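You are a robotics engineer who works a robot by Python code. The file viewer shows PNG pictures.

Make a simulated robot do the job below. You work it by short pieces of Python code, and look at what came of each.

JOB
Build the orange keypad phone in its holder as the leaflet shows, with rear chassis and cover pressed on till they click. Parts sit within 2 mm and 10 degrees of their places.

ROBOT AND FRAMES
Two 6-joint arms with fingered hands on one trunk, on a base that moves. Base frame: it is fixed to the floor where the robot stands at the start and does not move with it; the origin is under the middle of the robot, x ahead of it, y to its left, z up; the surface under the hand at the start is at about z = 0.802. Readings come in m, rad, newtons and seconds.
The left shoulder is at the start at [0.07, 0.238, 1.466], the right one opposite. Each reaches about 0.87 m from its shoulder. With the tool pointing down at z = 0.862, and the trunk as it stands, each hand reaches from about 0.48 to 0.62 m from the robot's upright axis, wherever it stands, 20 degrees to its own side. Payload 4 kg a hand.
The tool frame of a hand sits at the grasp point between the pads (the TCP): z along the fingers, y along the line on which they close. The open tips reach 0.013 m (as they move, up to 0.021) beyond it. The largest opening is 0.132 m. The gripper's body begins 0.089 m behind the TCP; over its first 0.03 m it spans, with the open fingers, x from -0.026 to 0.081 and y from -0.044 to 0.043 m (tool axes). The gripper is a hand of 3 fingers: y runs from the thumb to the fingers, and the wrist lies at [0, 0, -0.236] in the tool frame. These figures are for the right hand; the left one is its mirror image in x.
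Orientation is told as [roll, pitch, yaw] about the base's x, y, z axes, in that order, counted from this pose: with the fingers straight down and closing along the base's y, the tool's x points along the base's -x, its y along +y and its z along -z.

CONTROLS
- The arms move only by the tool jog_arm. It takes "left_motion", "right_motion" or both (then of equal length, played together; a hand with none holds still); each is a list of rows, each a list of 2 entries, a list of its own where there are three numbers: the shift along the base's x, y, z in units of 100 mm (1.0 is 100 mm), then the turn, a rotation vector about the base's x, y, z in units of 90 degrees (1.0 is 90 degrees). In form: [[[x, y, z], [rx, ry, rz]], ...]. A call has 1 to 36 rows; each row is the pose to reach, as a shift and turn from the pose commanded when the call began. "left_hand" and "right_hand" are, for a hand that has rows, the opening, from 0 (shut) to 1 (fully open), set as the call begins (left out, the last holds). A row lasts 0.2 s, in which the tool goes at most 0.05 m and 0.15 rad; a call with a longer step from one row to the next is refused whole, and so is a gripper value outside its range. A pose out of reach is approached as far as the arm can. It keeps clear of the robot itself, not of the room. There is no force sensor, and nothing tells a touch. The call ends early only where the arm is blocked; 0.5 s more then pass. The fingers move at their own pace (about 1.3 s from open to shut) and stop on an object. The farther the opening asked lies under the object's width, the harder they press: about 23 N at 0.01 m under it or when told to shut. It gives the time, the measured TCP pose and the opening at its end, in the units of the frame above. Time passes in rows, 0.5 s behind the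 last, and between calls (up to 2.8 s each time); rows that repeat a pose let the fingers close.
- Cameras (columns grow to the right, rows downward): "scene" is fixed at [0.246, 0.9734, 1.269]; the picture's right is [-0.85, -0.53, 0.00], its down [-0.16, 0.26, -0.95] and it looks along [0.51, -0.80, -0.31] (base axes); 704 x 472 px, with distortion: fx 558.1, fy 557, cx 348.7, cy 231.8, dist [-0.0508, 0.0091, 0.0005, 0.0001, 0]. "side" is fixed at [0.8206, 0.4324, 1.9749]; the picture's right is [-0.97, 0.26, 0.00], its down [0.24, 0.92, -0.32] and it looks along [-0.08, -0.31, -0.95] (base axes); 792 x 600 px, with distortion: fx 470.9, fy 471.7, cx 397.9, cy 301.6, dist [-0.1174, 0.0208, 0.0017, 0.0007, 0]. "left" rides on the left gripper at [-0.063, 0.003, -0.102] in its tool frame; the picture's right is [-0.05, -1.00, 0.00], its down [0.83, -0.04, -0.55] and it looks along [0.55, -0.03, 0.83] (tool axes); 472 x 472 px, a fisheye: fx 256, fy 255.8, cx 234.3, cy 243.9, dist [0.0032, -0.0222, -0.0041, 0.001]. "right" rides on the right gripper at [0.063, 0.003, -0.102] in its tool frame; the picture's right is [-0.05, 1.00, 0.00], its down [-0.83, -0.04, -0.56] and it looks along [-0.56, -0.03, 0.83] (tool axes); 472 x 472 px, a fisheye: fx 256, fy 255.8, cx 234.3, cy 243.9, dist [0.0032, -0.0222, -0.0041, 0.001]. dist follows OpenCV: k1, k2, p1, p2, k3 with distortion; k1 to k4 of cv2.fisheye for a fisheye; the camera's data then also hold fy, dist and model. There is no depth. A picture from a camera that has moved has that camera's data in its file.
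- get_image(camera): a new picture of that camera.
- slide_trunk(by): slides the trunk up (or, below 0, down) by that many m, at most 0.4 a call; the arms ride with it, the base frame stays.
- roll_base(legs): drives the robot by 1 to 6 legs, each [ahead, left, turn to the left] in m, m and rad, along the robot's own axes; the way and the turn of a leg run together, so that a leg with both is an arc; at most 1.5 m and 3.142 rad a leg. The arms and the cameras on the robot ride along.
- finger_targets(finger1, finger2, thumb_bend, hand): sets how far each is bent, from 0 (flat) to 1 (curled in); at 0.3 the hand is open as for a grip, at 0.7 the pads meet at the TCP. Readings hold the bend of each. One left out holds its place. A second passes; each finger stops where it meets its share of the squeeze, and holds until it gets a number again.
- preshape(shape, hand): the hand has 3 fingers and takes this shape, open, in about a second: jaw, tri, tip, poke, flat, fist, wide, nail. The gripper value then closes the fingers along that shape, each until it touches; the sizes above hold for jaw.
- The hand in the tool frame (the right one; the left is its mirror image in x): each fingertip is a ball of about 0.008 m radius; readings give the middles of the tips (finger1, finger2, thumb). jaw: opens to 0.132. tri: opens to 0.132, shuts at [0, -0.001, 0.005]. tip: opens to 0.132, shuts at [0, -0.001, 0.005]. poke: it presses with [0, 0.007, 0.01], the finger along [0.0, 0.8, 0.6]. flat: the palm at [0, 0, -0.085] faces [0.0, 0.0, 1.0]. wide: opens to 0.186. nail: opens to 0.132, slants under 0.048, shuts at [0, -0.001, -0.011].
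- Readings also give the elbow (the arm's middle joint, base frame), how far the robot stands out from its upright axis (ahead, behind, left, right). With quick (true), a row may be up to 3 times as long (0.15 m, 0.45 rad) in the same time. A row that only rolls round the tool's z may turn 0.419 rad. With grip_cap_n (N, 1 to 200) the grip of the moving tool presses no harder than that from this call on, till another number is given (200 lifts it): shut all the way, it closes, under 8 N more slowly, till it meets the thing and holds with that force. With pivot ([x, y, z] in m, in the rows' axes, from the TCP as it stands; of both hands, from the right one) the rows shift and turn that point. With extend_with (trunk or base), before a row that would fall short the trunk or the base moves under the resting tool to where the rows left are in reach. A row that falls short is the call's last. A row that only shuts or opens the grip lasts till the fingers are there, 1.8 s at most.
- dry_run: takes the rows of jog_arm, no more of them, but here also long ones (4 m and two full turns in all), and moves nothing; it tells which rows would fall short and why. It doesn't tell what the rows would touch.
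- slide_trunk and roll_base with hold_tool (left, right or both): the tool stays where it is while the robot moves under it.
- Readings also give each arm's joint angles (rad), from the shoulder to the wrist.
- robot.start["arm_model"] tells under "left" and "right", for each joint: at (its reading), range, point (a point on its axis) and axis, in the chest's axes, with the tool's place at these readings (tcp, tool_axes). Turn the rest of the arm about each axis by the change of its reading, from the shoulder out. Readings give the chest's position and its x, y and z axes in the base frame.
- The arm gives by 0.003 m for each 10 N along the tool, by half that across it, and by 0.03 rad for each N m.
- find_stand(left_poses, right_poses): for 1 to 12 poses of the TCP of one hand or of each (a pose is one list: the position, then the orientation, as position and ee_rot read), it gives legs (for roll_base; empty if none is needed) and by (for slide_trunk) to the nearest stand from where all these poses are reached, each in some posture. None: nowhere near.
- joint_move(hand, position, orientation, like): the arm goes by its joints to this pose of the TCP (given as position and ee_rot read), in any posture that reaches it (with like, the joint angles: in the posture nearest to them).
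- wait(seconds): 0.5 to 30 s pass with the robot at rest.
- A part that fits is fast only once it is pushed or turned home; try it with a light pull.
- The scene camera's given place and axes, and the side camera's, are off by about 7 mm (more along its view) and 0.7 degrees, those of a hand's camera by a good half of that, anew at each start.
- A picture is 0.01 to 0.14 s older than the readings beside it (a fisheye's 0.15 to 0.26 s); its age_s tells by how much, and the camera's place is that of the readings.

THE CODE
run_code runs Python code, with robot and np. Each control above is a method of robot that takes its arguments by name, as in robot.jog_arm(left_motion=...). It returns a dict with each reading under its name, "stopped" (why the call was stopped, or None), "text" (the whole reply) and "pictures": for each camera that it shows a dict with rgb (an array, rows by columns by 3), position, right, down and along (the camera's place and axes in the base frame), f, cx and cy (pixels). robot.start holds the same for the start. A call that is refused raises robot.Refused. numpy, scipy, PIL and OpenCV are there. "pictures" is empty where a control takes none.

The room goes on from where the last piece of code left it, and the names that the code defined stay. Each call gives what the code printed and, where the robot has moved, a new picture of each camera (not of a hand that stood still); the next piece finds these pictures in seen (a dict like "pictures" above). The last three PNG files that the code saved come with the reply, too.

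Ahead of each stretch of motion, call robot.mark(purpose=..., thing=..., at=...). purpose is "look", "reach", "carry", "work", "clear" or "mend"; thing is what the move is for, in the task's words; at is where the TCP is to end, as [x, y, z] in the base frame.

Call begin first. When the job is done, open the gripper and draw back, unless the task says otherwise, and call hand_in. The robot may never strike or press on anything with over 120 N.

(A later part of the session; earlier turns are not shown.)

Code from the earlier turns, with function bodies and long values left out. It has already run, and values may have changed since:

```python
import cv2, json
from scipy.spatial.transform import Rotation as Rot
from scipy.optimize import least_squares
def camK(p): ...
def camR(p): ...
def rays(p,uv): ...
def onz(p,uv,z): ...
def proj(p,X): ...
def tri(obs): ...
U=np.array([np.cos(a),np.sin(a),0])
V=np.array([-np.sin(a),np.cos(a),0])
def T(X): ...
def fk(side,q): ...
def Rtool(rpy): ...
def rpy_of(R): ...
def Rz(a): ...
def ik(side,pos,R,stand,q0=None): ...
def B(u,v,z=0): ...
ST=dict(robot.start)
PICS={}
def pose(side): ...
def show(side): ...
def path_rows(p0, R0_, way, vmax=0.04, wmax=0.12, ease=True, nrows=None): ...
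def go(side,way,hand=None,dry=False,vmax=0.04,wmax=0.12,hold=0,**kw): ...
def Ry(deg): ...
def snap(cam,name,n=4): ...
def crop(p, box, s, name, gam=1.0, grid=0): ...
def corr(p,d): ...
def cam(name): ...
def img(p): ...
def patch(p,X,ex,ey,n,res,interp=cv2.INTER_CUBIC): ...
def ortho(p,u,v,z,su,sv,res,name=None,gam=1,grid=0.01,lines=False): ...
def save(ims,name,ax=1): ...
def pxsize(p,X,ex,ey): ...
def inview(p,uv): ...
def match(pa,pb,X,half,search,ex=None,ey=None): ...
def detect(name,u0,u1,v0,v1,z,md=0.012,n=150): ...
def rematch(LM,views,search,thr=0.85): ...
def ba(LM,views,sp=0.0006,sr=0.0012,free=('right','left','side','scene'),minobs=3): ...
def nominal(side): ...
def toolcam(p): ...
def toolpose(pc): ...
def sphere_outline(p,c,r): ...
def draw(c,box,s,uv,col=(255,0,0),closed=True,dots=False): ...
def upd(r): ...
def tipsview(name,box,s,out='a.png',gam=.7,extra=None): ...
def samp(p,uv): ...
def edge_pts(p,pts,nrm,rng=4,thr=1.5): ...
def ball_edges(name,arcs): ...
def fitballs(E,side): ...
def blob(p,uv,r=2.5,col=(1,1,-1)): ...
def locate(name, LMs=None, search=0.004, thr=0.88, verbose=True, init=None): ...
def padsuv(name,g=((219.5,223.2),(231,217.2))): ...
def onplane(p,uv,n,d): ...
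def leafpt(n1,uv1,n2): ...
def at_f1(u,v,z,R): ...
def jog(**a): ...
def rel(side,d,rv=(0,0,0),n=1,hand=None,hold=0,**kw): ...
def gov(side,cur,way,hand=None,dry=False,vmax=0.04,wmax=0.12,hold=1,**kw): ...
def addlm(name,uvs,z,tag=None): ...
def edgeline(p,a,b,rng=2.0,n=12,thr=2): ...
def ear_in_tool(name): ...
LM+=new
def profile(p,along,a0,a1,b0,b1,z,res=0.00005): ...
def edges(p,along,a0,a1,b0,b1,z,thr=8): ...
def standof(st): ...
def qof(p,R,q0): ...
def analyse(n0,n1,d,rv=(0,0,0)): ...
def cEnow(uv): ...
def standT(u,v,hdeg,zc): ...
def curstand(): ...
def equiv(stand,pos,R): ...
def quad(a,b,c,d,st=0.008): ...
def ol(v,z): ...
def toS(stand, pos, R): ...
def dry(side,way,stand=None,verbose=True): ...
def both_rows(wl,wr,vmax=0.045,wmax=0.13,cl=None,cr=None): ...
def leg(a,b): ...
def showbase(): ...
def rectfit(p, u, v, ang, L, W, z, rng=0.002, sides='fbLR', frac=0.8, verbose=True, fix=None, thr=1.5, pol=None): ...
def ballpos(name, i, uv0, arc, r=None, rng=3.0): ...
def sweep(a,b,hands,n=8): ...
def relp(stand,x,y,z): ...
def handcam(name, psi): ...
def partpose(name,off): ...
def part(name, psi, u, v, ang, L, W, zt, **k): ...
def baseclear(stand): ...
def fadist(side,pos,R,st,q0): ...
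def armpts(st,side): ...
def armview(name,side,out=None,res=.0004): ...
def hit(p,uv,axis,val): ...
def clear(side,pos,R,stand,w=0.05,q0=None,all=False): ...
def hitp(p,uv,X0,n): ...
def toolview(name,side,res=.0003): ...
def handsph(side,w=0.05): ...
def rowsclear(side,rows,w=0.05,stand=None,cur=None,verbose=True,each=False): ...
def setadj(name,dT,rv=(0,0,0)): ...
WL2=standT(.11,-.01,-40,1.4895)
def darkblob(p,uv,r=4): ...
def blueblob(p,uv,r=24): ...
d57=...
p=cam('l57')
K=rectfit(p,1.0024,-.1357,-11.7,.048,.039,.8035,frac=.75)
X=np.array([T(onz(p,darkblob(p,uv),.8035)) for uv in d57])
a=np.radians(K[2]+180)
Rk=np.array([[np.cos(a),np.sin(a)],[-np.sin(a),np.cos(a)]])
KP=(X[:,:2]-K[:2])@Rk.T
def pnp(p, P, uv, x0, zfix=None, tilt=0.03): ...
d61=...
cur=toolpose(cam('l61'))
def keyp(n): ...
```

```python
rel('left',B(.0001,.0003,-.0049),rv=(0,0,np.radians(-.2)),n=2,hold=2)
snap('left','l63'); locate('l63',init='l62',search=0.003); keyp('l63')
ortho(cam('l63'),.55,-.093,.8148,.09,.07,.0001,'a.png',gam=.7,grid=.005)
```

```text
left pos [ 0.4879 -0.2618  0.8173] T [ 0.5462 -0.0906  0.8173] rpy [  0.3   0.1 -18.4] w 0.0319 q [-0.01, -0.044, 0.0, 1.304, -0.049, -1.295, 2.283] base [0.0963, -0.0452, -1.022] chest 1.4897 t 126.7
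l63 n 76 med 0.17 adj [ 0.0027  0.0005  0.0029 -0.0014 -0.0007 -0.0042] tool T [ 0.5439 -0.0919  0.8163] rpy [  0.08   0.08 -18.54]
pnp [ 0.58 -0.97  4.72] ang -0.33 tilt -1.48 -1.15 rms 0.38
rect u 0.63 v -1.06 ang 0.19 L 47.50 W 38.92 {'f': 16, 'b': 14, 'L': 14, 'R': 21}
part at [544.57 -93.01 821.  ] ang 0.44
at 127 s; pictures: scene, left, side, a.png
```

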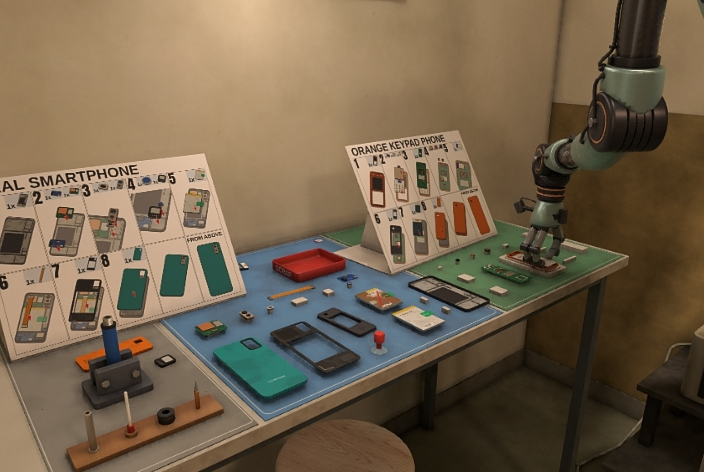

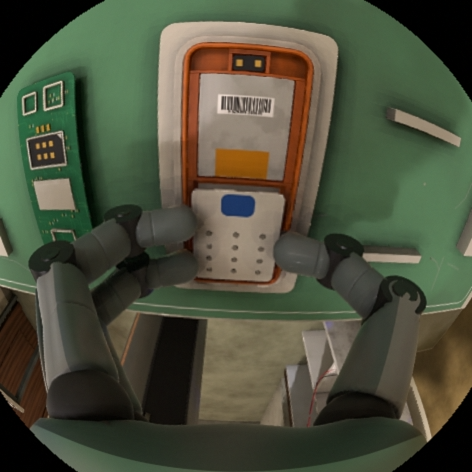

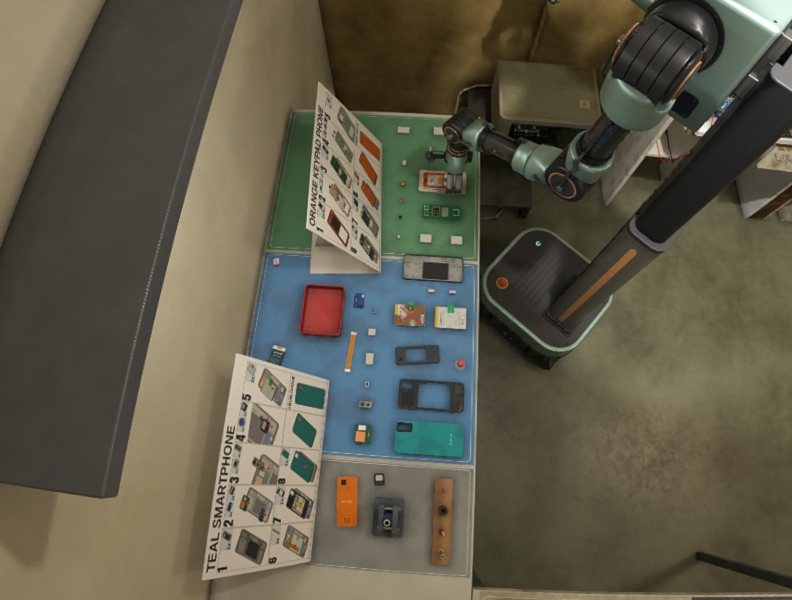

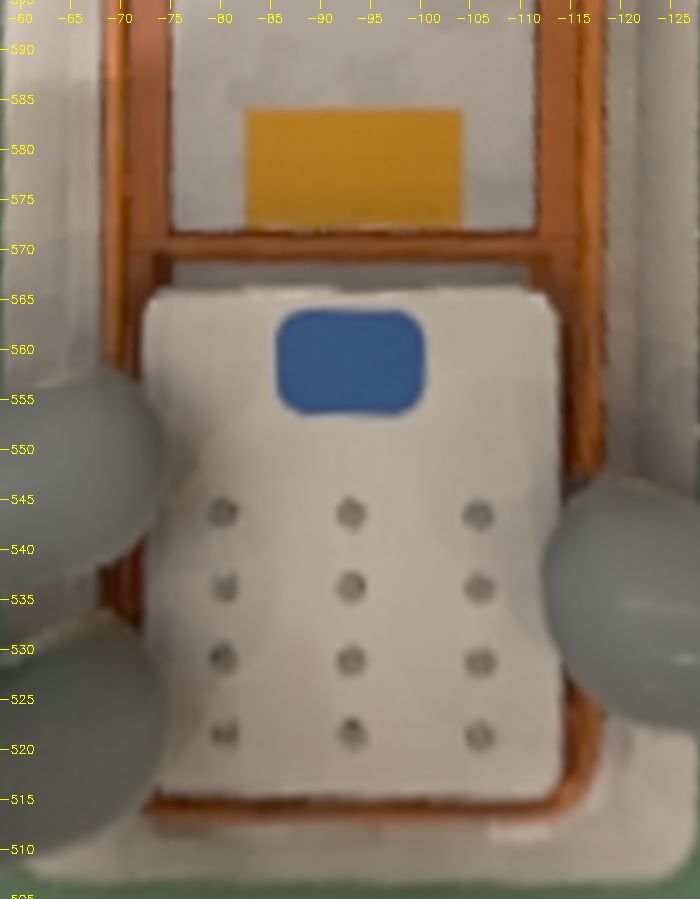

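```python
rel('left',B(.0008,-.0001,-.0016),hold=2)
snap('left','l64'); locate('l64',init='l63',search=0.003); keyp('l64')
ortho(cam('l64'),.55,-.093,.8148,.09,.07,.0001,'a.png',gam=.7,grid=.005)
```

```text
left pos [ 0.4868 -0.2606  0.8155] T [ 0.5448 -0.0898  0.8155] rpy [  0.2  -0.1 -18.4] w 0.0321 q [-0.007, -0.044, 0.0, 1.295, -0.047, -1.29, 2.283] base [0.0963, -0.0452, -1.022] chest 1.4898 t 127.4
l64 n 74 med 0.16 adj [ 0.0019  0.0011  0.0027 -0.0013 -0.0009 -0.0036] tool T [ 0.545  -0.0924  0.8153] rpy [  0.02   0.04 -18.55]
pnp [ 0.56 -1.02  4.78] ang -0.22 tilt -1.73 -1.06 rms 0.33
rect u 0.49 v -1.14 ang 0.01 L 47.53 W 38.87 {'f': 15, 'b': 12, 'L': 12, 'R': 19}
part at [545.47 -93.51 819.99] ang 0.26
at 127 s; pictures: scene, side, a.png
```

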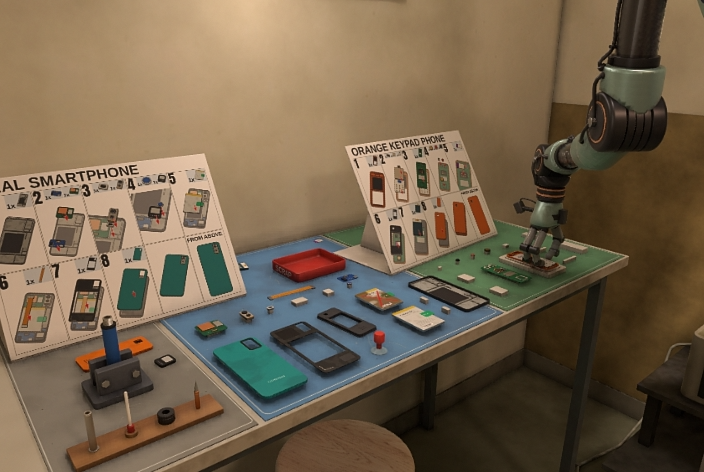

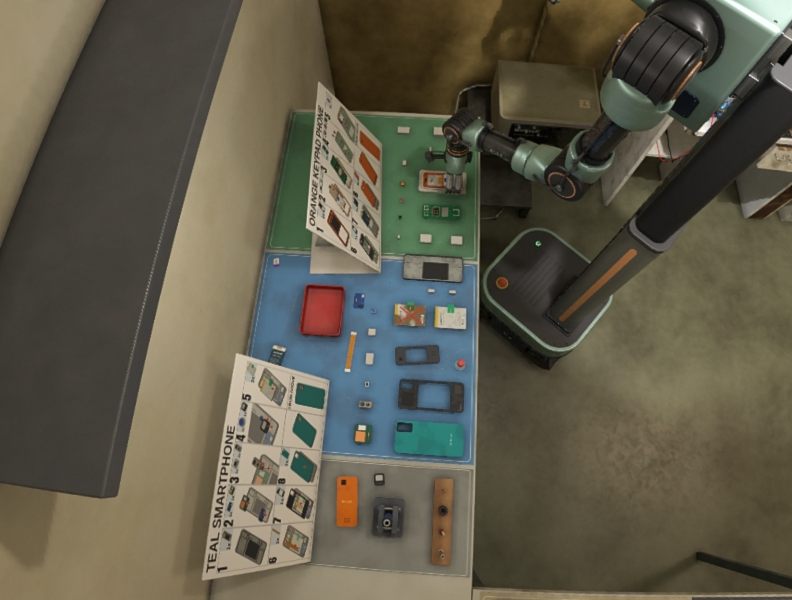

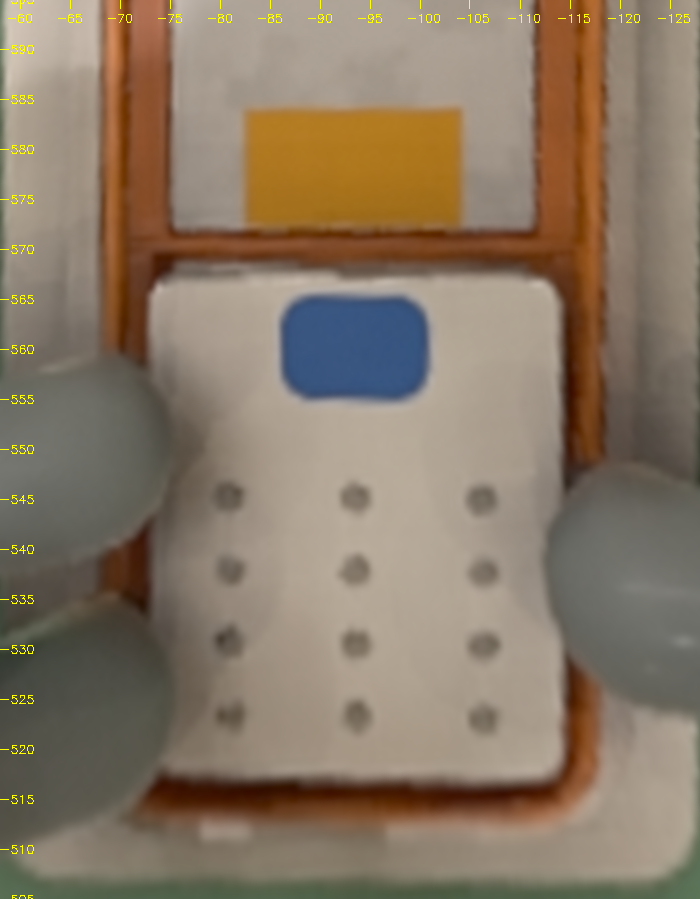

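```python
robot.mark(purpose='clear',thing='keypad',at=B(.545,-.0924,.85).tolist())
rel('left',[0,0,0],hand=0.285,hold=3)
snap('left','l65'); locate('l65',init='l64',search=0.003)
p=cam('l65')
save([ortho(cam(n),.55,-.093,.8135,.09,.06,.0001,None,gam=.7,grid=.005) for n in('l64','l65')],'a.png')
```

```text
left pos [ 0.487  -0.2603  0.8154] T [ 0.5449 -0.0895  0.8154] rpy [  0.3  -0.1 -18.4] w 0.0373 q [-0.007, -0.044, 0.0, 1.295, -0.049, -1.29, 2.283] base [0.0964, -0.0452, -1.022] chest 1.4897 t 128.9
l65 n 76 med 0.19 adj [ 0.0018  0.0012  0.0028 -0.0024 -0.0012 -0.0039] tool T [ 0.545 -0.092  0.815] rpy [  0.08  -0.02 -18.55]
at 129 s; pictures: scene, left, side, a.png
```

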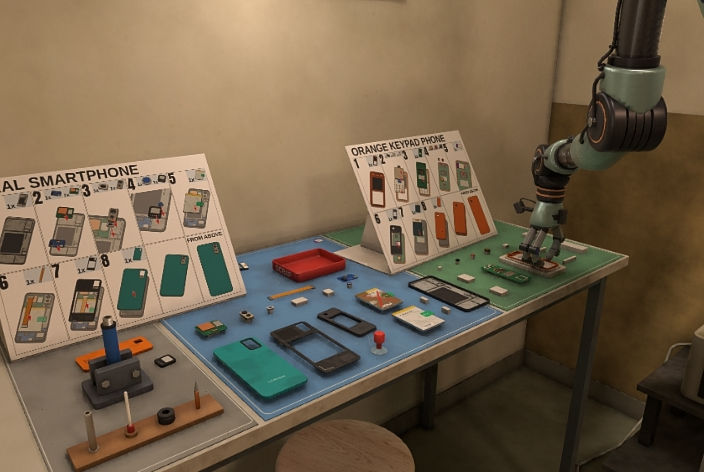

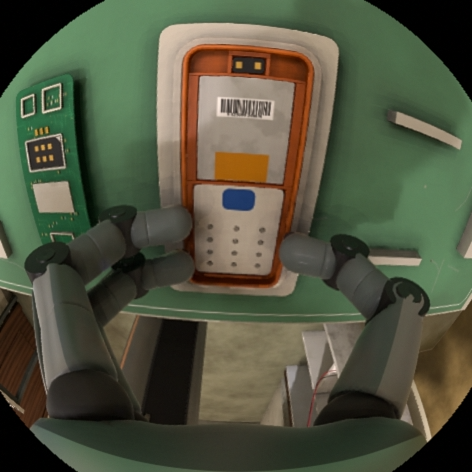

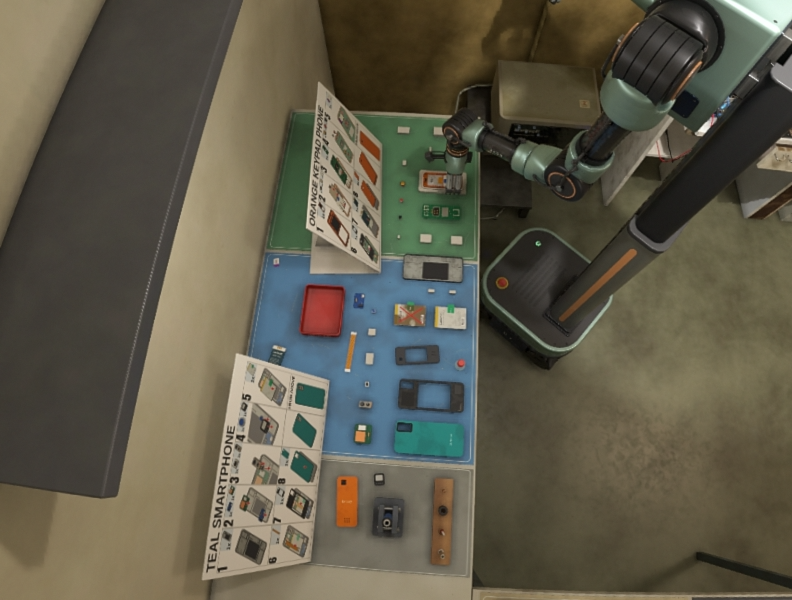

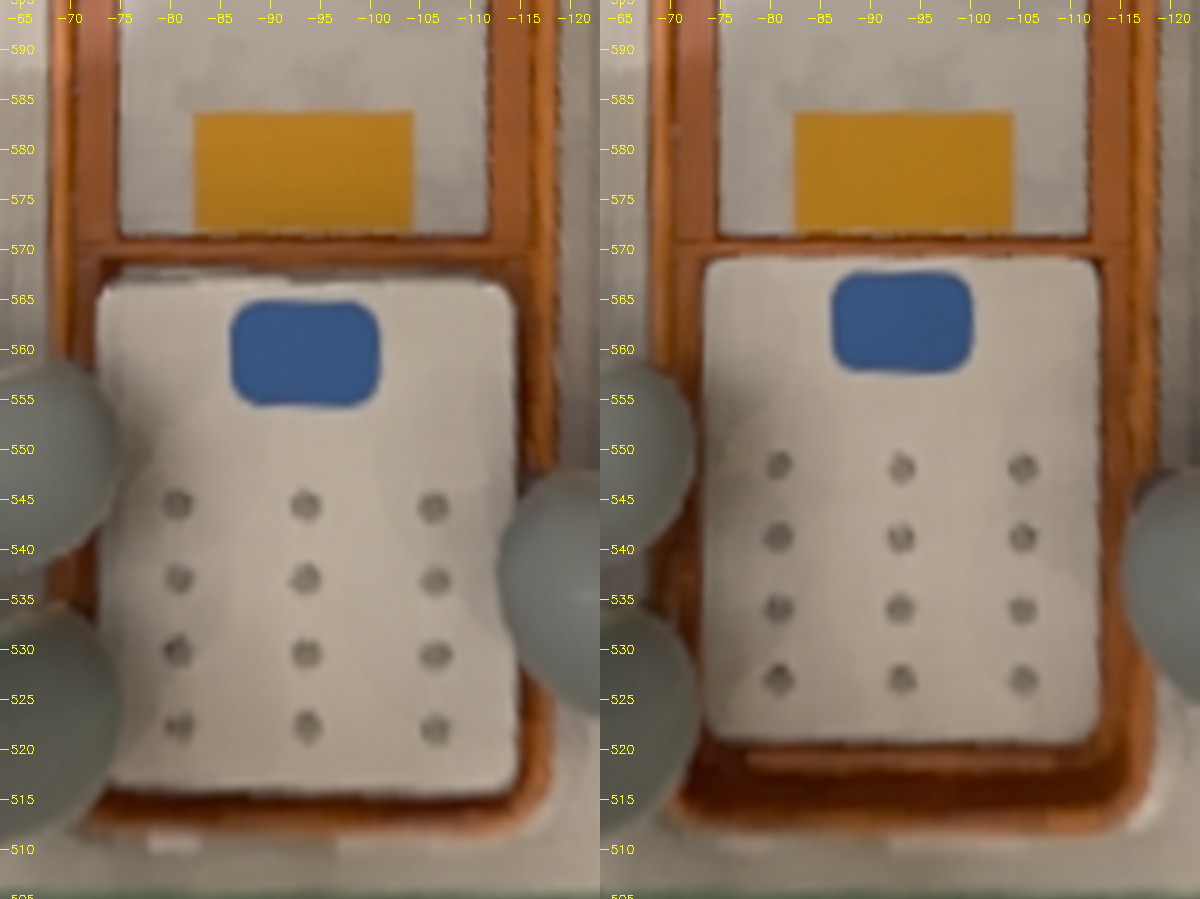

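```python
p=cam('l65'); d65=[proj(p,B(.5453+a,-.0931+b,.8135)) for a,b in KP]
xk=pnp(p,KP,np.array([darkblob(p,uv) for uv in d65]),(.5453,-.0931,.8135,0),tilt=.1)
Xb=np.array([T(l['X']) for l in LM if l.get('ok') and .51<T(l['X'])[0]<.635 and -.016<T(l['X'])[1]<.032]); print(len(Xb)); print((Xb[np.argsort(Xb[:,0])]*1e3).round(1))
save([ortho(cam(n),.572,.008,.8085,.13,.06,.00015,None,gam=.7,grid=.01) for n in('l47','l61','l65')],'a.png')
save([crop(PICS['c52'],(470,250,545,295),12,None,gam=.7),],'b.png')
crop(PICS['l49'],(170,315,345,375),6,'c.png',gam=.6)
```

```text
pnp [546.12 -93.04 814.97] ang 0.04 tilt -1.22 -0.82 rms 0.27
93
[[518.5  28.1 807.1]
 [521.8  14.6 811.6]
 [522.9  -0.3 811.7]
 [523.5  -0.2 811.6]
 [523.5  14.3 811.5]
 [525.2   2.  811.6]
 [537.2  22.9 811.5]
 [537.4  14.  811.4]
 [537.4   0.3 811.6]
 [537.4  -0.1 811.5]
 [537.8  -0.  811.5]
 [537.8  14.5 811.4]
 [538.1  15.  811.4]
 [543.    9.7 811.4]
 [546.6   8.5 810.5]
 [549.2   2.3 811.2]
 [553.7  -4.5 810.8]
 [554.1  -4.4 810.9]
 [554.1  -4.6 810.9]
 [554.1  19.  810.7]
 [554.2  -4.6 810.9]
 [554.2  19.1 810.7]
 [554.7  19.  810.7]
 [568.   -4.6 810.9]
 [568.   19.8 810.6]
 [568.1  -4.7 810.9]
 [568.1  19.8 810.6]
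 [568.1  19.1 810.5]
 [568.2  19.  810.6]
 [568.2  -4.5 810.9]
 [568.3  -4.5 810.9]
 [568.7  19.7 810.6]
 [571.5  10.8 810.5]
 [573.9  24.2 810.4]
 [579.3  -4.8 810.4]
 [579.6  -4.7 810.4]
 [579.6  17.9 810.4]
 [581.1  -4.4 810.4]
 [581.1  17.3 810.3]
 [581.4  16.9 810.3]
 [583.4   4.4 809.6]
 [583.4  13.  810. ]
 [584.1   4.7 809.6]
 [585.3   9.6 809.6]
 [585.3  12.1 809.8]
 [586.1   4.5 809.6]
 [588.3  22.2 810.2]
 [589.6  12.6 810. ]
 [590.6   2.8 809.8]
 [590.9  16.4 810. ]
 [591.2  16.9 810.3]
 [591.5  -3.3 810.4]
 [591.6  17.3 810.2]
 [591.6  17.4 810.2]
 [591.9  28.7 808.1]
 [593.6  -4.5 810.6]
 [594.   -5.3 810.7]
 [594.2  -4.9 810.7]
 [596.8   3.6 810.1]
 [597.1   2.4 810.4]
 [597.2   4.1 810.2]
 [597.2  11.7 810.2]
 [597.5   9.8 810.2]
 [598.3  11.6 810.3]
 [598.5  12.8 810.6]
 [598.9  12.8 810.5]
 [599.6  12.1 810.7]
 [601.8  18.3 811. ]
 [609.2  -6.4 811.5]
 [609.3   3.4 811.4]
 [609.4   3.6 811.3]
 [609.4  -6.4 811.4]
 [609.5   3.1 811.5]
 [609.5  -6.5 811.4]
 [610.   -6.3 811.4]
 [610.6  12.4 811.4]
 [610.7  12.3 811.3]
 [610.7  20.2 811.2]
 [610.9  12.  811.4]
 [611.   20.4 811.2]
 [611.   12.6 811.3]
 [618.2  20.3 811.1]
 [618.2  12.5 811.2]
 [618.2  20.  811.2]
 [618.4  12.1 811.3]
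 [618.7  12.3 811.3]
 [618.7   3.5 811.3]
 [618.9   2.8 811.4]
 [618.9  -7.2 811.1]
 [619.   -6.6 811.5]
 [619.1   3.  811.6]
 [621.6  28.6 805.8]
 [625.5  26.8 810.4]]
at 129 s; pictures: a.png, b.png, c.png
```

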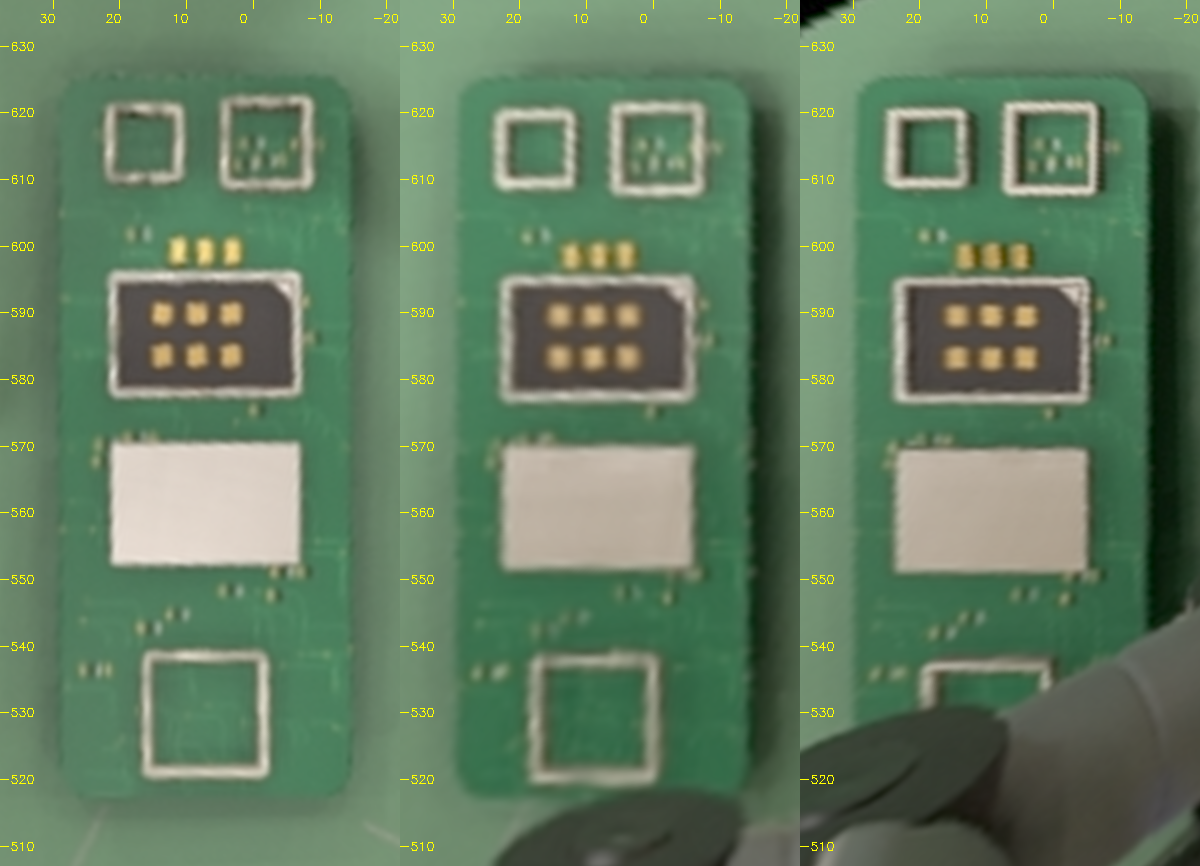

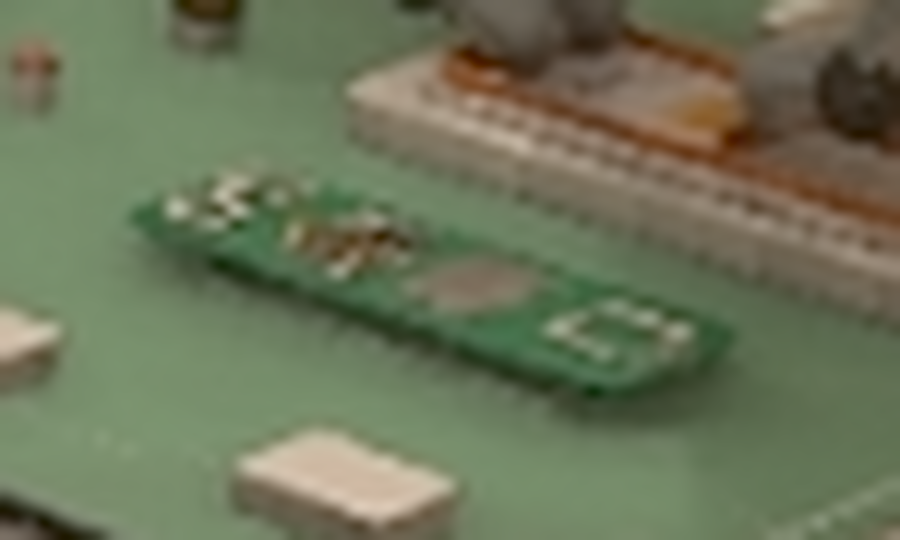

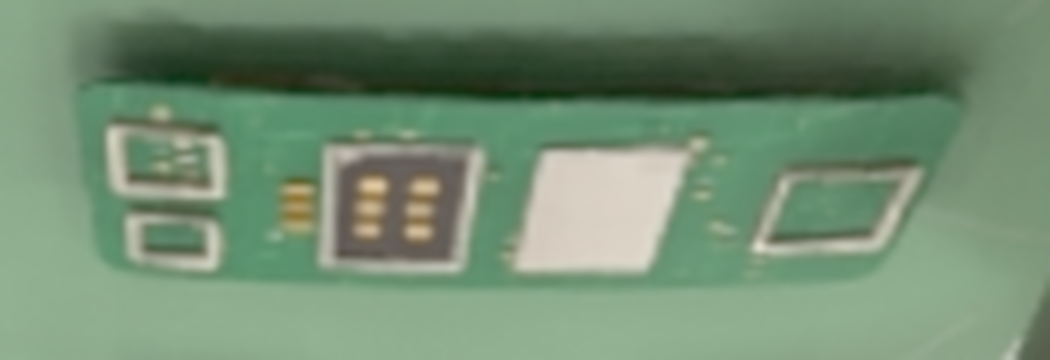

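```python
for z in(.808,.8085,.809):
    for n in('l47','l61','l65','l53'):
        try: print(z,n,end=' '); rectfit(cam(n),.5713,.0074,0,.108,.0435,z,rng=.0015,frac=.8,thr=1.0,sides='fLR' if n=='l65' else 'fbLR')
        except Exception as e: print('x')
cur=toolpose(cam('l65'))
robot.mark(purpose='reach',thing='board',at=B(.5713,.0074,.804).tolist())
way=[(cur[0]+[0,0,.012],cur[1]),(B(.555,-.05,.84),Ry(0)),(B(.569,-.002,.835),Ry(0)),(B(.5713,.0074,.8185),Ry(0))]
gov('left',cur,way,hand=.34,vmax=.02,hold=2)
snap('left','l66'); locate('l66',init='l65',search=0.004)
ortho(cam('l66'),.572,.008,.8085,.13,.09,.00013,'a.png',gam=.7,grid=.01)
```

```text
0.808 l47 rect u 571.60 v 7.19 ang 0.07 L 108.51 W 43.11 {'f': 16, 'b': 24, 'L': 17, 'R': 18}
0.808 l61 rect u 570.95 v 7.79 ang -0.23 L 108.31 W 43.96 {'f': 17, 'b': 8, 'L': 23, 'R': 23}
0.808 l65 rect u 571.30 v 8.30 ang -0.16 L 108.00 W 44.04 {'f': 17, 'L': 25, 'R': 21}
0.808 l53 rect u 571.07 v 8.62 ang -0.34 L 109.02 W 43.99 {'f': 14, 'b': 22, 'L': 15, 'R': 15}
0.8085 l47 rect u 571.55 v 7.19 ang 0.07 L 108.15 W 42.97 {'f': 16, 'b': 24, 'L': 19, 'R': 18}
0.8085 l61 rect u 571.04 v 7.54 ang -0.24 L 108.00 W 43.84 {'f': 17, 'b': 8, 'L': 23, 'R': 23}
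0.8085 l65 rect u 571.23 v 7.88 ang -0.23 L 108.00 W 43.81 {'f': 17, 'L': 24, 'R': 22}
0.8085 l53 rect u 571.16 v 8.06 ang -0.35 L 108.68 W 43.85 {'f': 15, 'b': 22, 'L': 15, 'R': 15}
0.809 l47 rect u 571.49 v 7.22 ang 0.07 L 107.82 W 42.84 {'f': 16, 'b': 24, 'L': 17, 'R': 18}
0.809 l61 rect u 571.14 v 7.28 ang -0.24 L 107.70 W 43.72 {'f': 17, 'b': 8, 'L': 23, 'R': 23}
0.809 l65 rect u 571.15 v 7.44 ang -0.25 L 108.00 W 43.64 {'f': 18, 'L': 24, 'R': 19}
0.809 l53 rect u 571.24 v 7.51 ang -0.34 L 108.29 W 43.71 {'f': 14, 'b': 22, 'L': 15, 'R': 15}
left pos [ 0.5426 -0.1751  0.8186] T [0.5701 0.0091 0.8186] rpy [  0.2  -0.1 -18.4] w 0.0432 q [-0.141, 0.185, 0.0, 1.415, 0.188, -1.279, 2.241] base [0.0963, -0.0452, -1.022] chest 1.4897 t 131.0
l66 n 87 med 0.4 adj [ 0.0019  0.0002  0.0024 -0.0021 -0.0035 -0.0028] tool T [0.5703 0.0078 0.8162] rpy [  0.01  -0.04 -18.46]
at 131 s; pictures: scene, left, side, a.png
```

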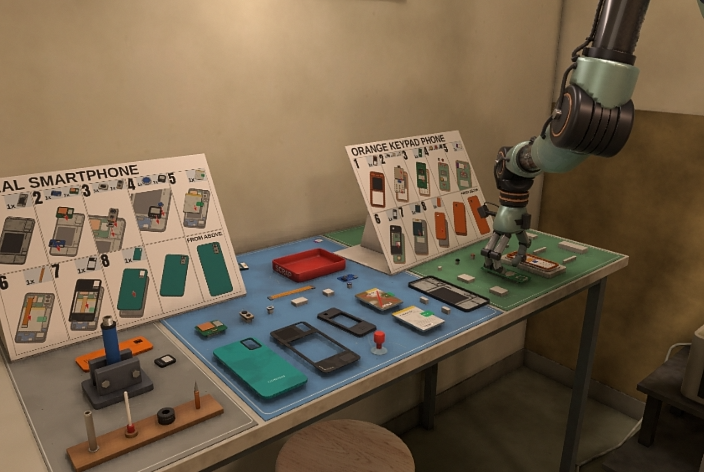

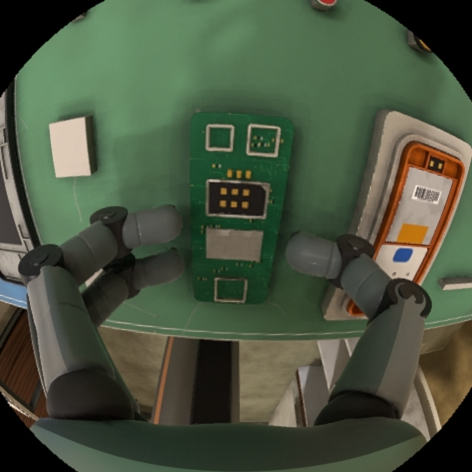

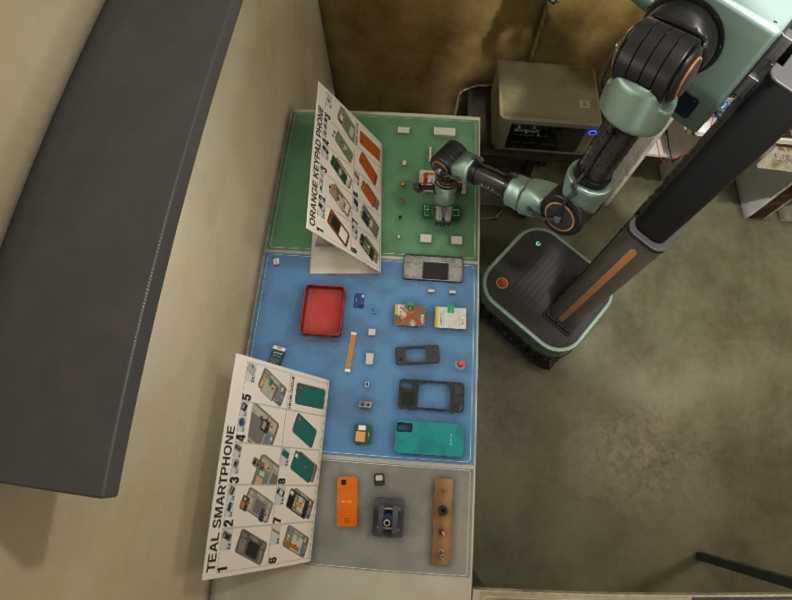

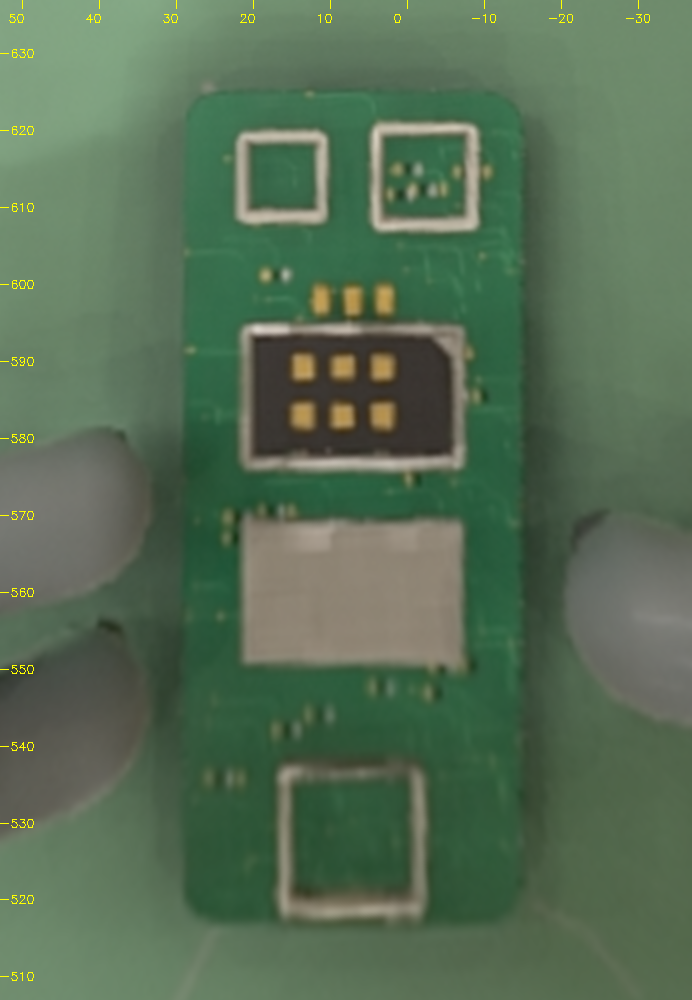

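```python
for l in LM:
    t=T(l['X'])
    if .512<t[0]<.63 and -.02<t[1]<.034: l['tag']='board'
    if .52<t[0]<.617 and -.114<t[1]<-.072 and t[2]<.8145: l['gone']=True
ok=[l for l in LM if l.get('tag')!='board']
locate('l66',LMs=ok,search=0.002)
p=cam('l66')
feats=[(.5915,.028),(.6038,.0287),(.6245,.0127),(.6162,.0232),(.6012,.0183),(.6012,.0158),(.6145,-.0105),(.5852,-.009),(.5745,-.0003),(.567,.0232),(.5475,.004),(.5470,-.0027),(.542,.0165),(.5358,.0255),(.5358,.0218)]
FB=[]
for u,v in feats:
    uv=proj(p,B(u,v,.8085)); FB.append(dict(ref='l66',uv=uv,X=B(u,v,.8085),obs={}))
vs=['l47','l61','l62','l65','l53','l49','r32','r36']
cams={n:cam(n) for n in vs}
for l in FB:
    obs=[(p,l['uv'])]
    for n in vs:
        m=match(p,cams[n],onz(p,l['uv'],.8092),0.0028,0.0015)
        if m and m[1]>.75: obs.append((cams[n],m[0]))
    if len(obs)>2: X,e=tri(obs); print((T(X)*1e3).round(2),len(obs),np.abs(e).max())
for z in(.8088,.8092): Bd=rectfit(p,.5713,.0074,0,.108,.0435,z,rng=.0012,frac=.8,thr=1.0)
```

```text
l66 n 26 med 0.43 adj [ 0.0021  0.0001  0.0024 -0.0022 -0.0029 -0.0012] tool T [0.5704 0.0077 0.8162] rpy [  0.09  -0.04 -18.4 ]
[591.77  27.92 809.35] 6 0.2
[604.12  28.56 809.36] 6 0.4
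[624.53  12.54 809.68] 3 0.3
[601.43  18.34 809.42] 7 0.3
[601.45  15.88 809.51] 5 0.3
[548.09   4.15 809.53] 7 0.3
[547.62  -2.46 809.59] 7 0.3
[542.65  16.51 809.62] 7 0.4
[536.44  25.46 809.49] 7 0.3
[536.59  21.83 809.61] 7 0.3
rect u 571.28 v 7.07 ang -0.01 L 108.06 W 43.78 {'f': 12, 'b': 9, 'L': 20, 'R': 20}
rect u 571.50 v 7.08 ang -0.02 L 107.64 W 43.63 {'f': 12, 'b': 9, 'L': 20, 'R': 20}
at 131 s; pictures: none, as the robot has not moved
```

```python
locate('l66',search=0.002); cur=toolpose(cam('l66'))
gov('left',cur,[(B(.5714,.0073,.8037),Ry(0))],vmax=.006,hold=3); print(ST['left_fingertips'])
snap('left','l67'); locate('l67',init='l66',search=0.003)
Bd=rectfit(cam('l67'),.5715,.0071,0,.1076,.0435,.8093,rng=.0012,frac=.8,thr=1.0)
cur=toolpose(cam('l67')); print('board in tool',((B(Bd[0],Bd[1],.8093)-cur[0])@cur[1]*1e3).round(2))
tipsview('l67',(100,100,380,330),4)
```

```text
l66 n 87 med 0.4 adj [ 0.0019  0.0001  0.0024 -0.0016 -0.0033 -0.0026] tool T [0.5703 0.0078 0.8162] rpy [  0.03  -0.01 -18.45]
left pos [ 0.5451 -0.1768  0.8063] T [0.573  0.0083 0.8063] rpy [  0.3   0.1 -18.9] w 0.0432 q [-0.115, 0.18, 0.0, 1.351, 0.185, -1.241, 2.222] base [0.0963, -0.0452, -1.022] chest 1.4897 t 132.5
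[[-0.0122, 0.0298, -0.0114], [0.012, 0.0311, -0.0104], [-0.0001, -0.0318, -0.0116]]
l67 n 73 med 0.35 adj [ 0.0014  0.0004  0.0021 -0.0023 -0.0036 -0.0046] tool T [0.5727 0.0067 0.8044] rpy [  0.02  -0.05 -19.  ]
rect u 571.49 v 7.26 ang -0.19 L 107.70 W 43.74 {'f': 17, 'b': 7, 'L': 9, 'R': 25}
board in tool [ 1.24  0.53 -4.87]
at 133 s; pictures: scene, left, side, a.png
```

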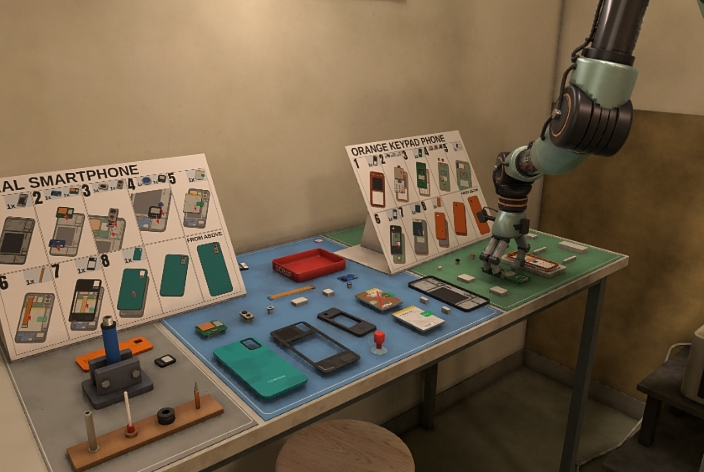

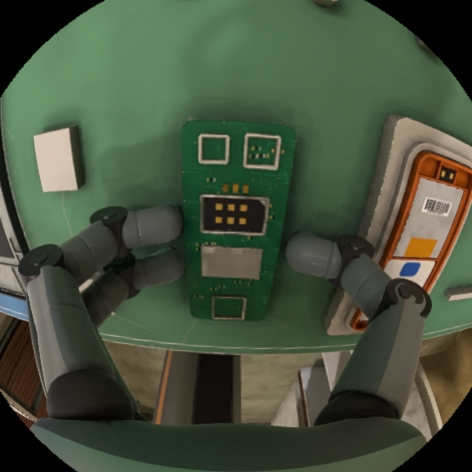

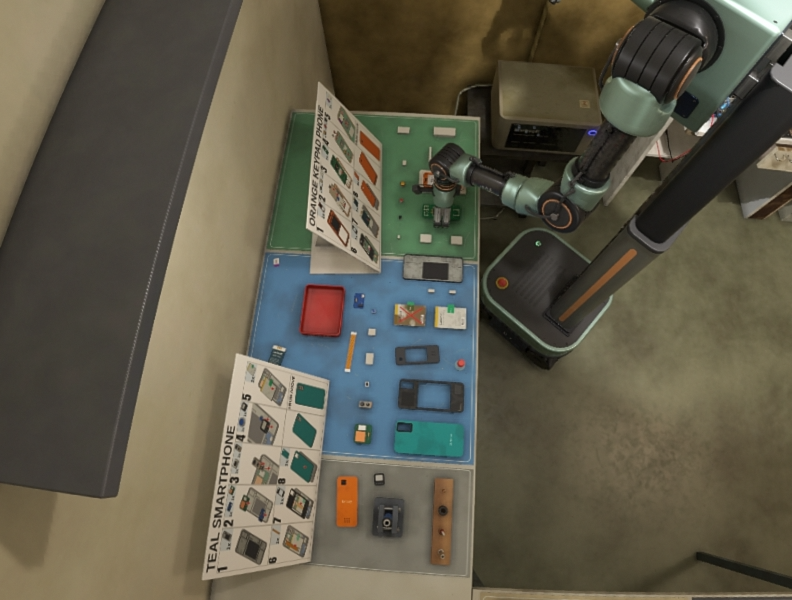

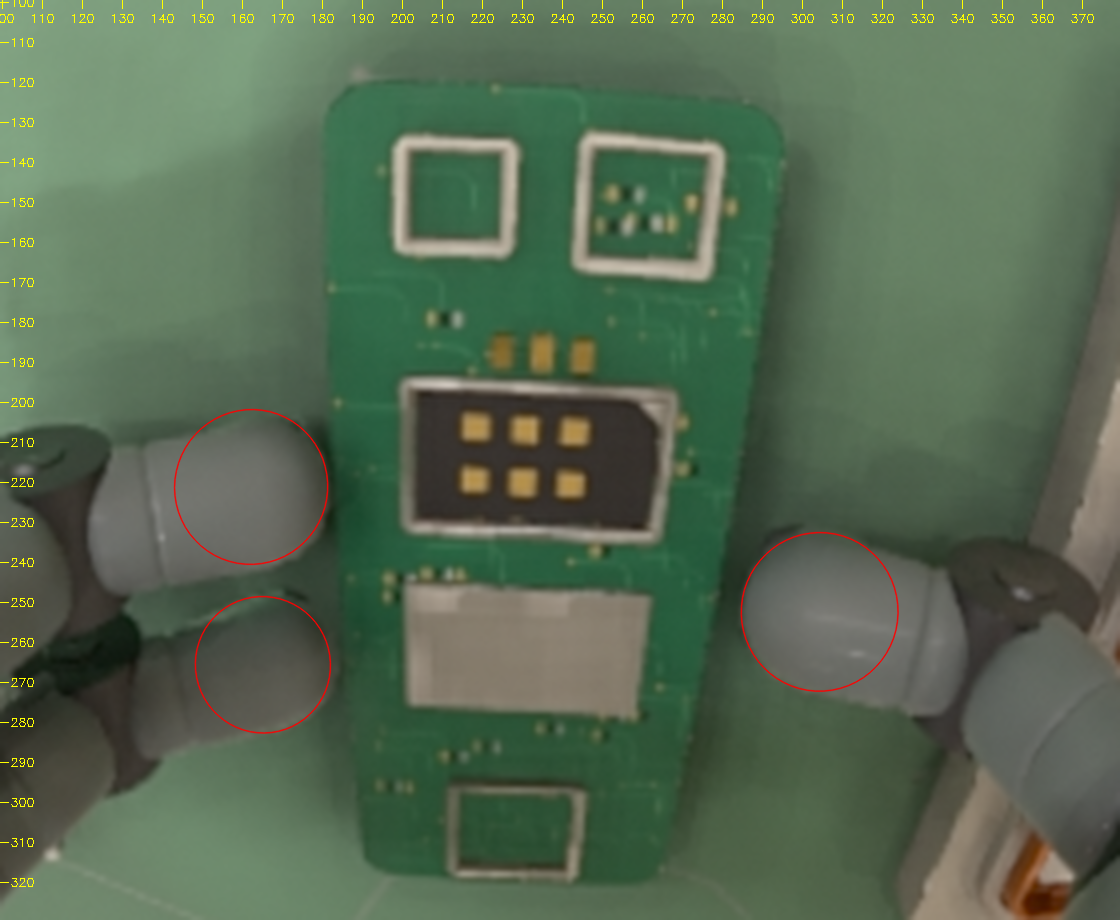

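```python
rel('left',[0,0,-.0005],hand=0.0,hold=5,grip_cap_n=5); print(ST['left_fingertips'],ST['left_bend'])
snap('left','l68')
save([crop(PICS[n],(150,110,330,330),3,None,gam=.6,grid=10) for n in('l67','l68')],'a.png',1)
```

```text
left pos [ 0.5451 -0.1764  0.8068] T [0.5729 0.0087 0.8068] rpy [  0.3   0.1 -18.9] w 0.0356 q [-0.117, 0.18, 0.0, 1.354, 0.185, -1.244, 2.222] base [0.0964, -0.0452, -1.022] chest 1.4904 t 134.1
[[-0.0122, 0.0249, -0.011], [0.0123, 0.0246, -0.0116], [-0.0008, -0.0276, -0.0124]] [0.64, 0.64, 0.47]
at 134 s; pictures: scene, left, side, a.png
```

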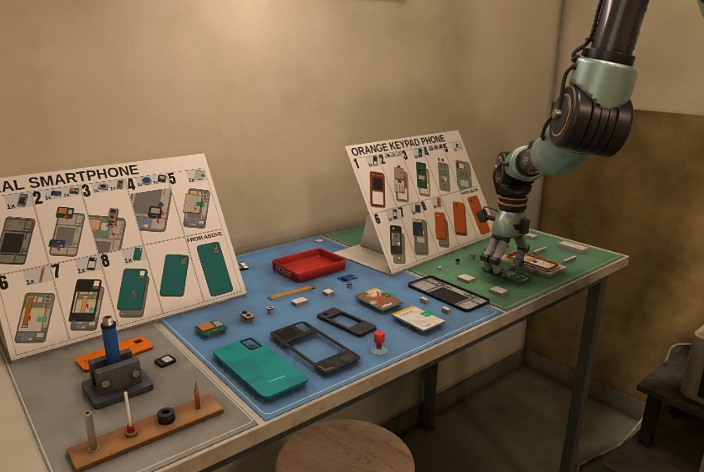

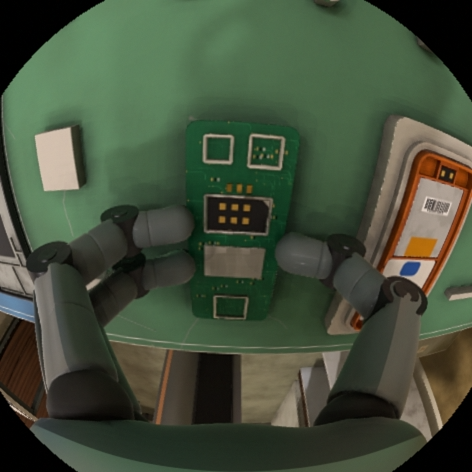

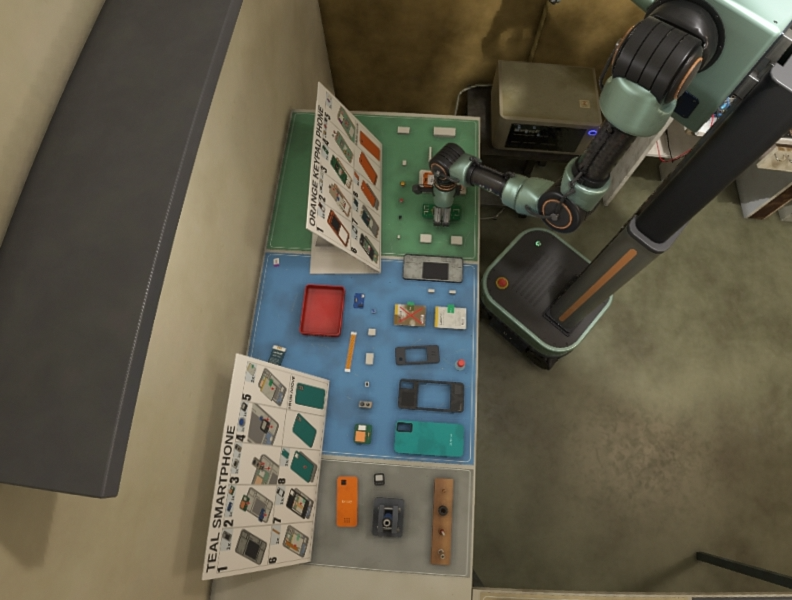

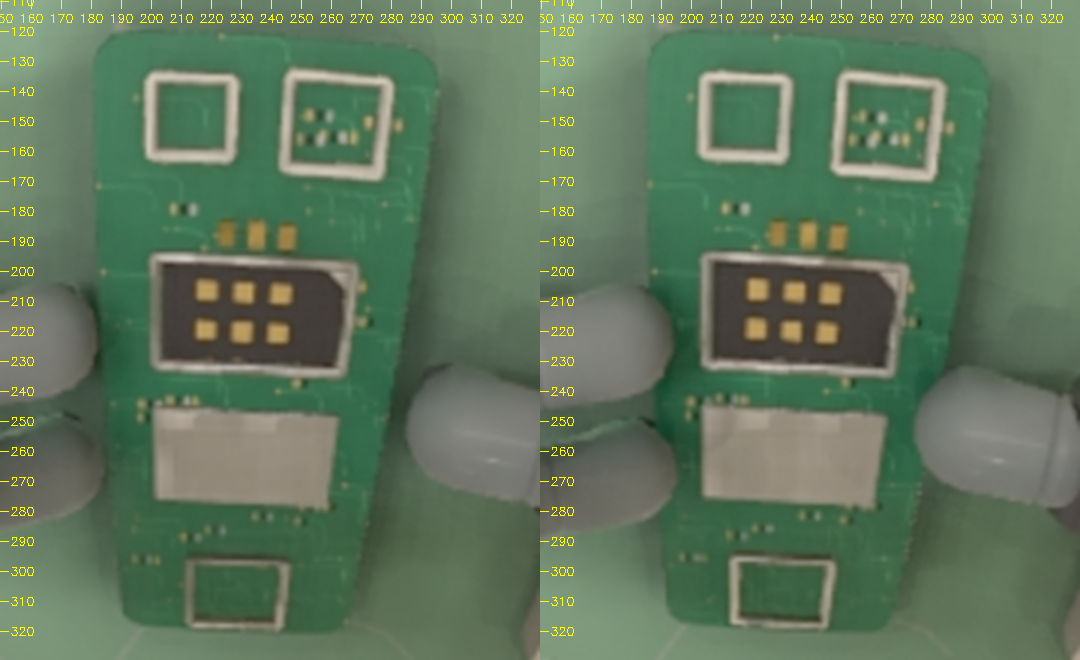

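```python
def objlm(ref,u0,u1,v0,v1,z,md=0.003,n=60,res=0.0003):
    p=cam(ref); o,uv=patch(p,B((u0+u1)/2,(v0+v1)/2,z),-V,-U,(int((v1-v0)/res),int((u1-u0)/res)),res)
    g=cv2.GaussianBlur(o.mean(2),(0,0),1.2); f=cv2.goodFeaturesToTrack(g,n,0.01,md/res,blockSize=7).reshape(-1,2).astype(int)
    return [dict(ref=ref,uv=uv[y,x].astype(float),X=onz(p,uv[y,x],z),obs={ref:uv[y,x].astype(float)},ok=True) for x,y in f]
def objtrack(name,ref,L,C,search=0.003,half=0.004,thr=.8,pa0=None,verbose=True,sr=0.05):
    # where the object that had centre C (base frame) in picture ref is now; pa0: first guess of the camera in the old frame
    pa=cam(ref); pb=cam(name); g=pa0 or pa; pv=dict(pb,position=g['position'],right=g['right'],down=g['down'],along=g['along']); x=np.zeros(6)
    for se in(search,0.001):
        q=corr(pv,x); X=[];uv=[]
        for l in L:
            if not inview(q,proj(q,l['X'])): continue
            m=match(pa,q,l['X'],half,se)
            if m and m[1]>thr: X.append(l['X']); uv.append(m[0])
        X=np.array(X); uv=np.array(uv)
        s=least_squares(lambda y:np.r_[(proj(corr(pv,y),X)-uv).ravel()/.2,y/np.r_[[.01]*3,[sr]*3]],x,loss='soft_l1',x_scale=1e-3); x=s.x
    q=corr(pv,x); R=camR(pb).T@camR(q); t=np.array(pb['position'])-R@q['position']; Cn=R@C+t
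    Tm=np.array([U,V,[0,0,1.]]); rv=np.degrees(Tm@Rot.from_matrix(R).as_rotvec()); tp,tR=toolpose(pb)
    e=np.median(np.linalg.norm(s.fun[:-6].reshape(-1,2),axis=1))*.2
    if verbose: print(name,'n',len(X),'med %.2f'%e,'centre',(T(Cn)*1e3).round(2),'rot(u,v,z)',rv.round(2),'in tool',((Cn-tp)@tR*1e3).round(2))
    return Cn,R,t
LB=objlm('l67',.52,.623,-.012,.027,.8102); CB=B(.5715,.0072,.8093); print(len(LB))
for l in LM:
    if l.get('tag')=='board': l['gone']=True
robot.mark(purpose='carry',thing='board',at=B(.5713,-.093,.815).tolist())
rel('left',[0,0,.018],n=3,hold=2); print(ST['left_fingertips'])
snap('left','l69'); locate('l69',init='l67',search=0.003)
locate('l68',init='l67',search=0.003); objtrack('l68','l67',LB,CB); objtrack('l69','l67',LB,CB)
```

```text
60
left pos [ 0.5446 -0.1761  0.8222] T [0.5723 0.0088 0.8222] rpy [  0.3   0.1 -18.8] w 0.035 q [-0.14, 0.192, 0.0, 1.433, 0.194, -1.299, 2.236] base [0.0963, -0.0452, -1.022] chest 1.4904 t 135.2
[[-0.0122, 0.0249, -0.011], [0.0123, 0.0246, -0.0116], [-0.0008, -0.0276, -0.0124]]
l69 n 31 med 0.42 adj [ 0.0016 -0.0003  0.0019 -0.004  -0.0026 -0.0032] tool T [0.5728 0.0071 0.8221] rpy [  0.09  -0.07 -18.92]
l68 n 24 med 0.4 adj [ 0.0021 -0.0013  0.0029 -0.0019  0.     -0.0011] tool T [0.5727 0.0068 0.805 ] rpy [  0.28   0.06 -18.96]
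l68 n 47 med 0.14 centre [571.33   5.94 809.28] rot(u,v,z) [ 0.    0.15 -0.39] in tool [ 1.37 -0.87 -4.27]
l69 n 47 med 0.13 centre [571.47   6.29 826.19] rot(u,v,z) [-0.54 -0.06 -0.35] in tool [ 1.35 -0.84 -4.09]
at 135 s; pictures: scene, left, side
```

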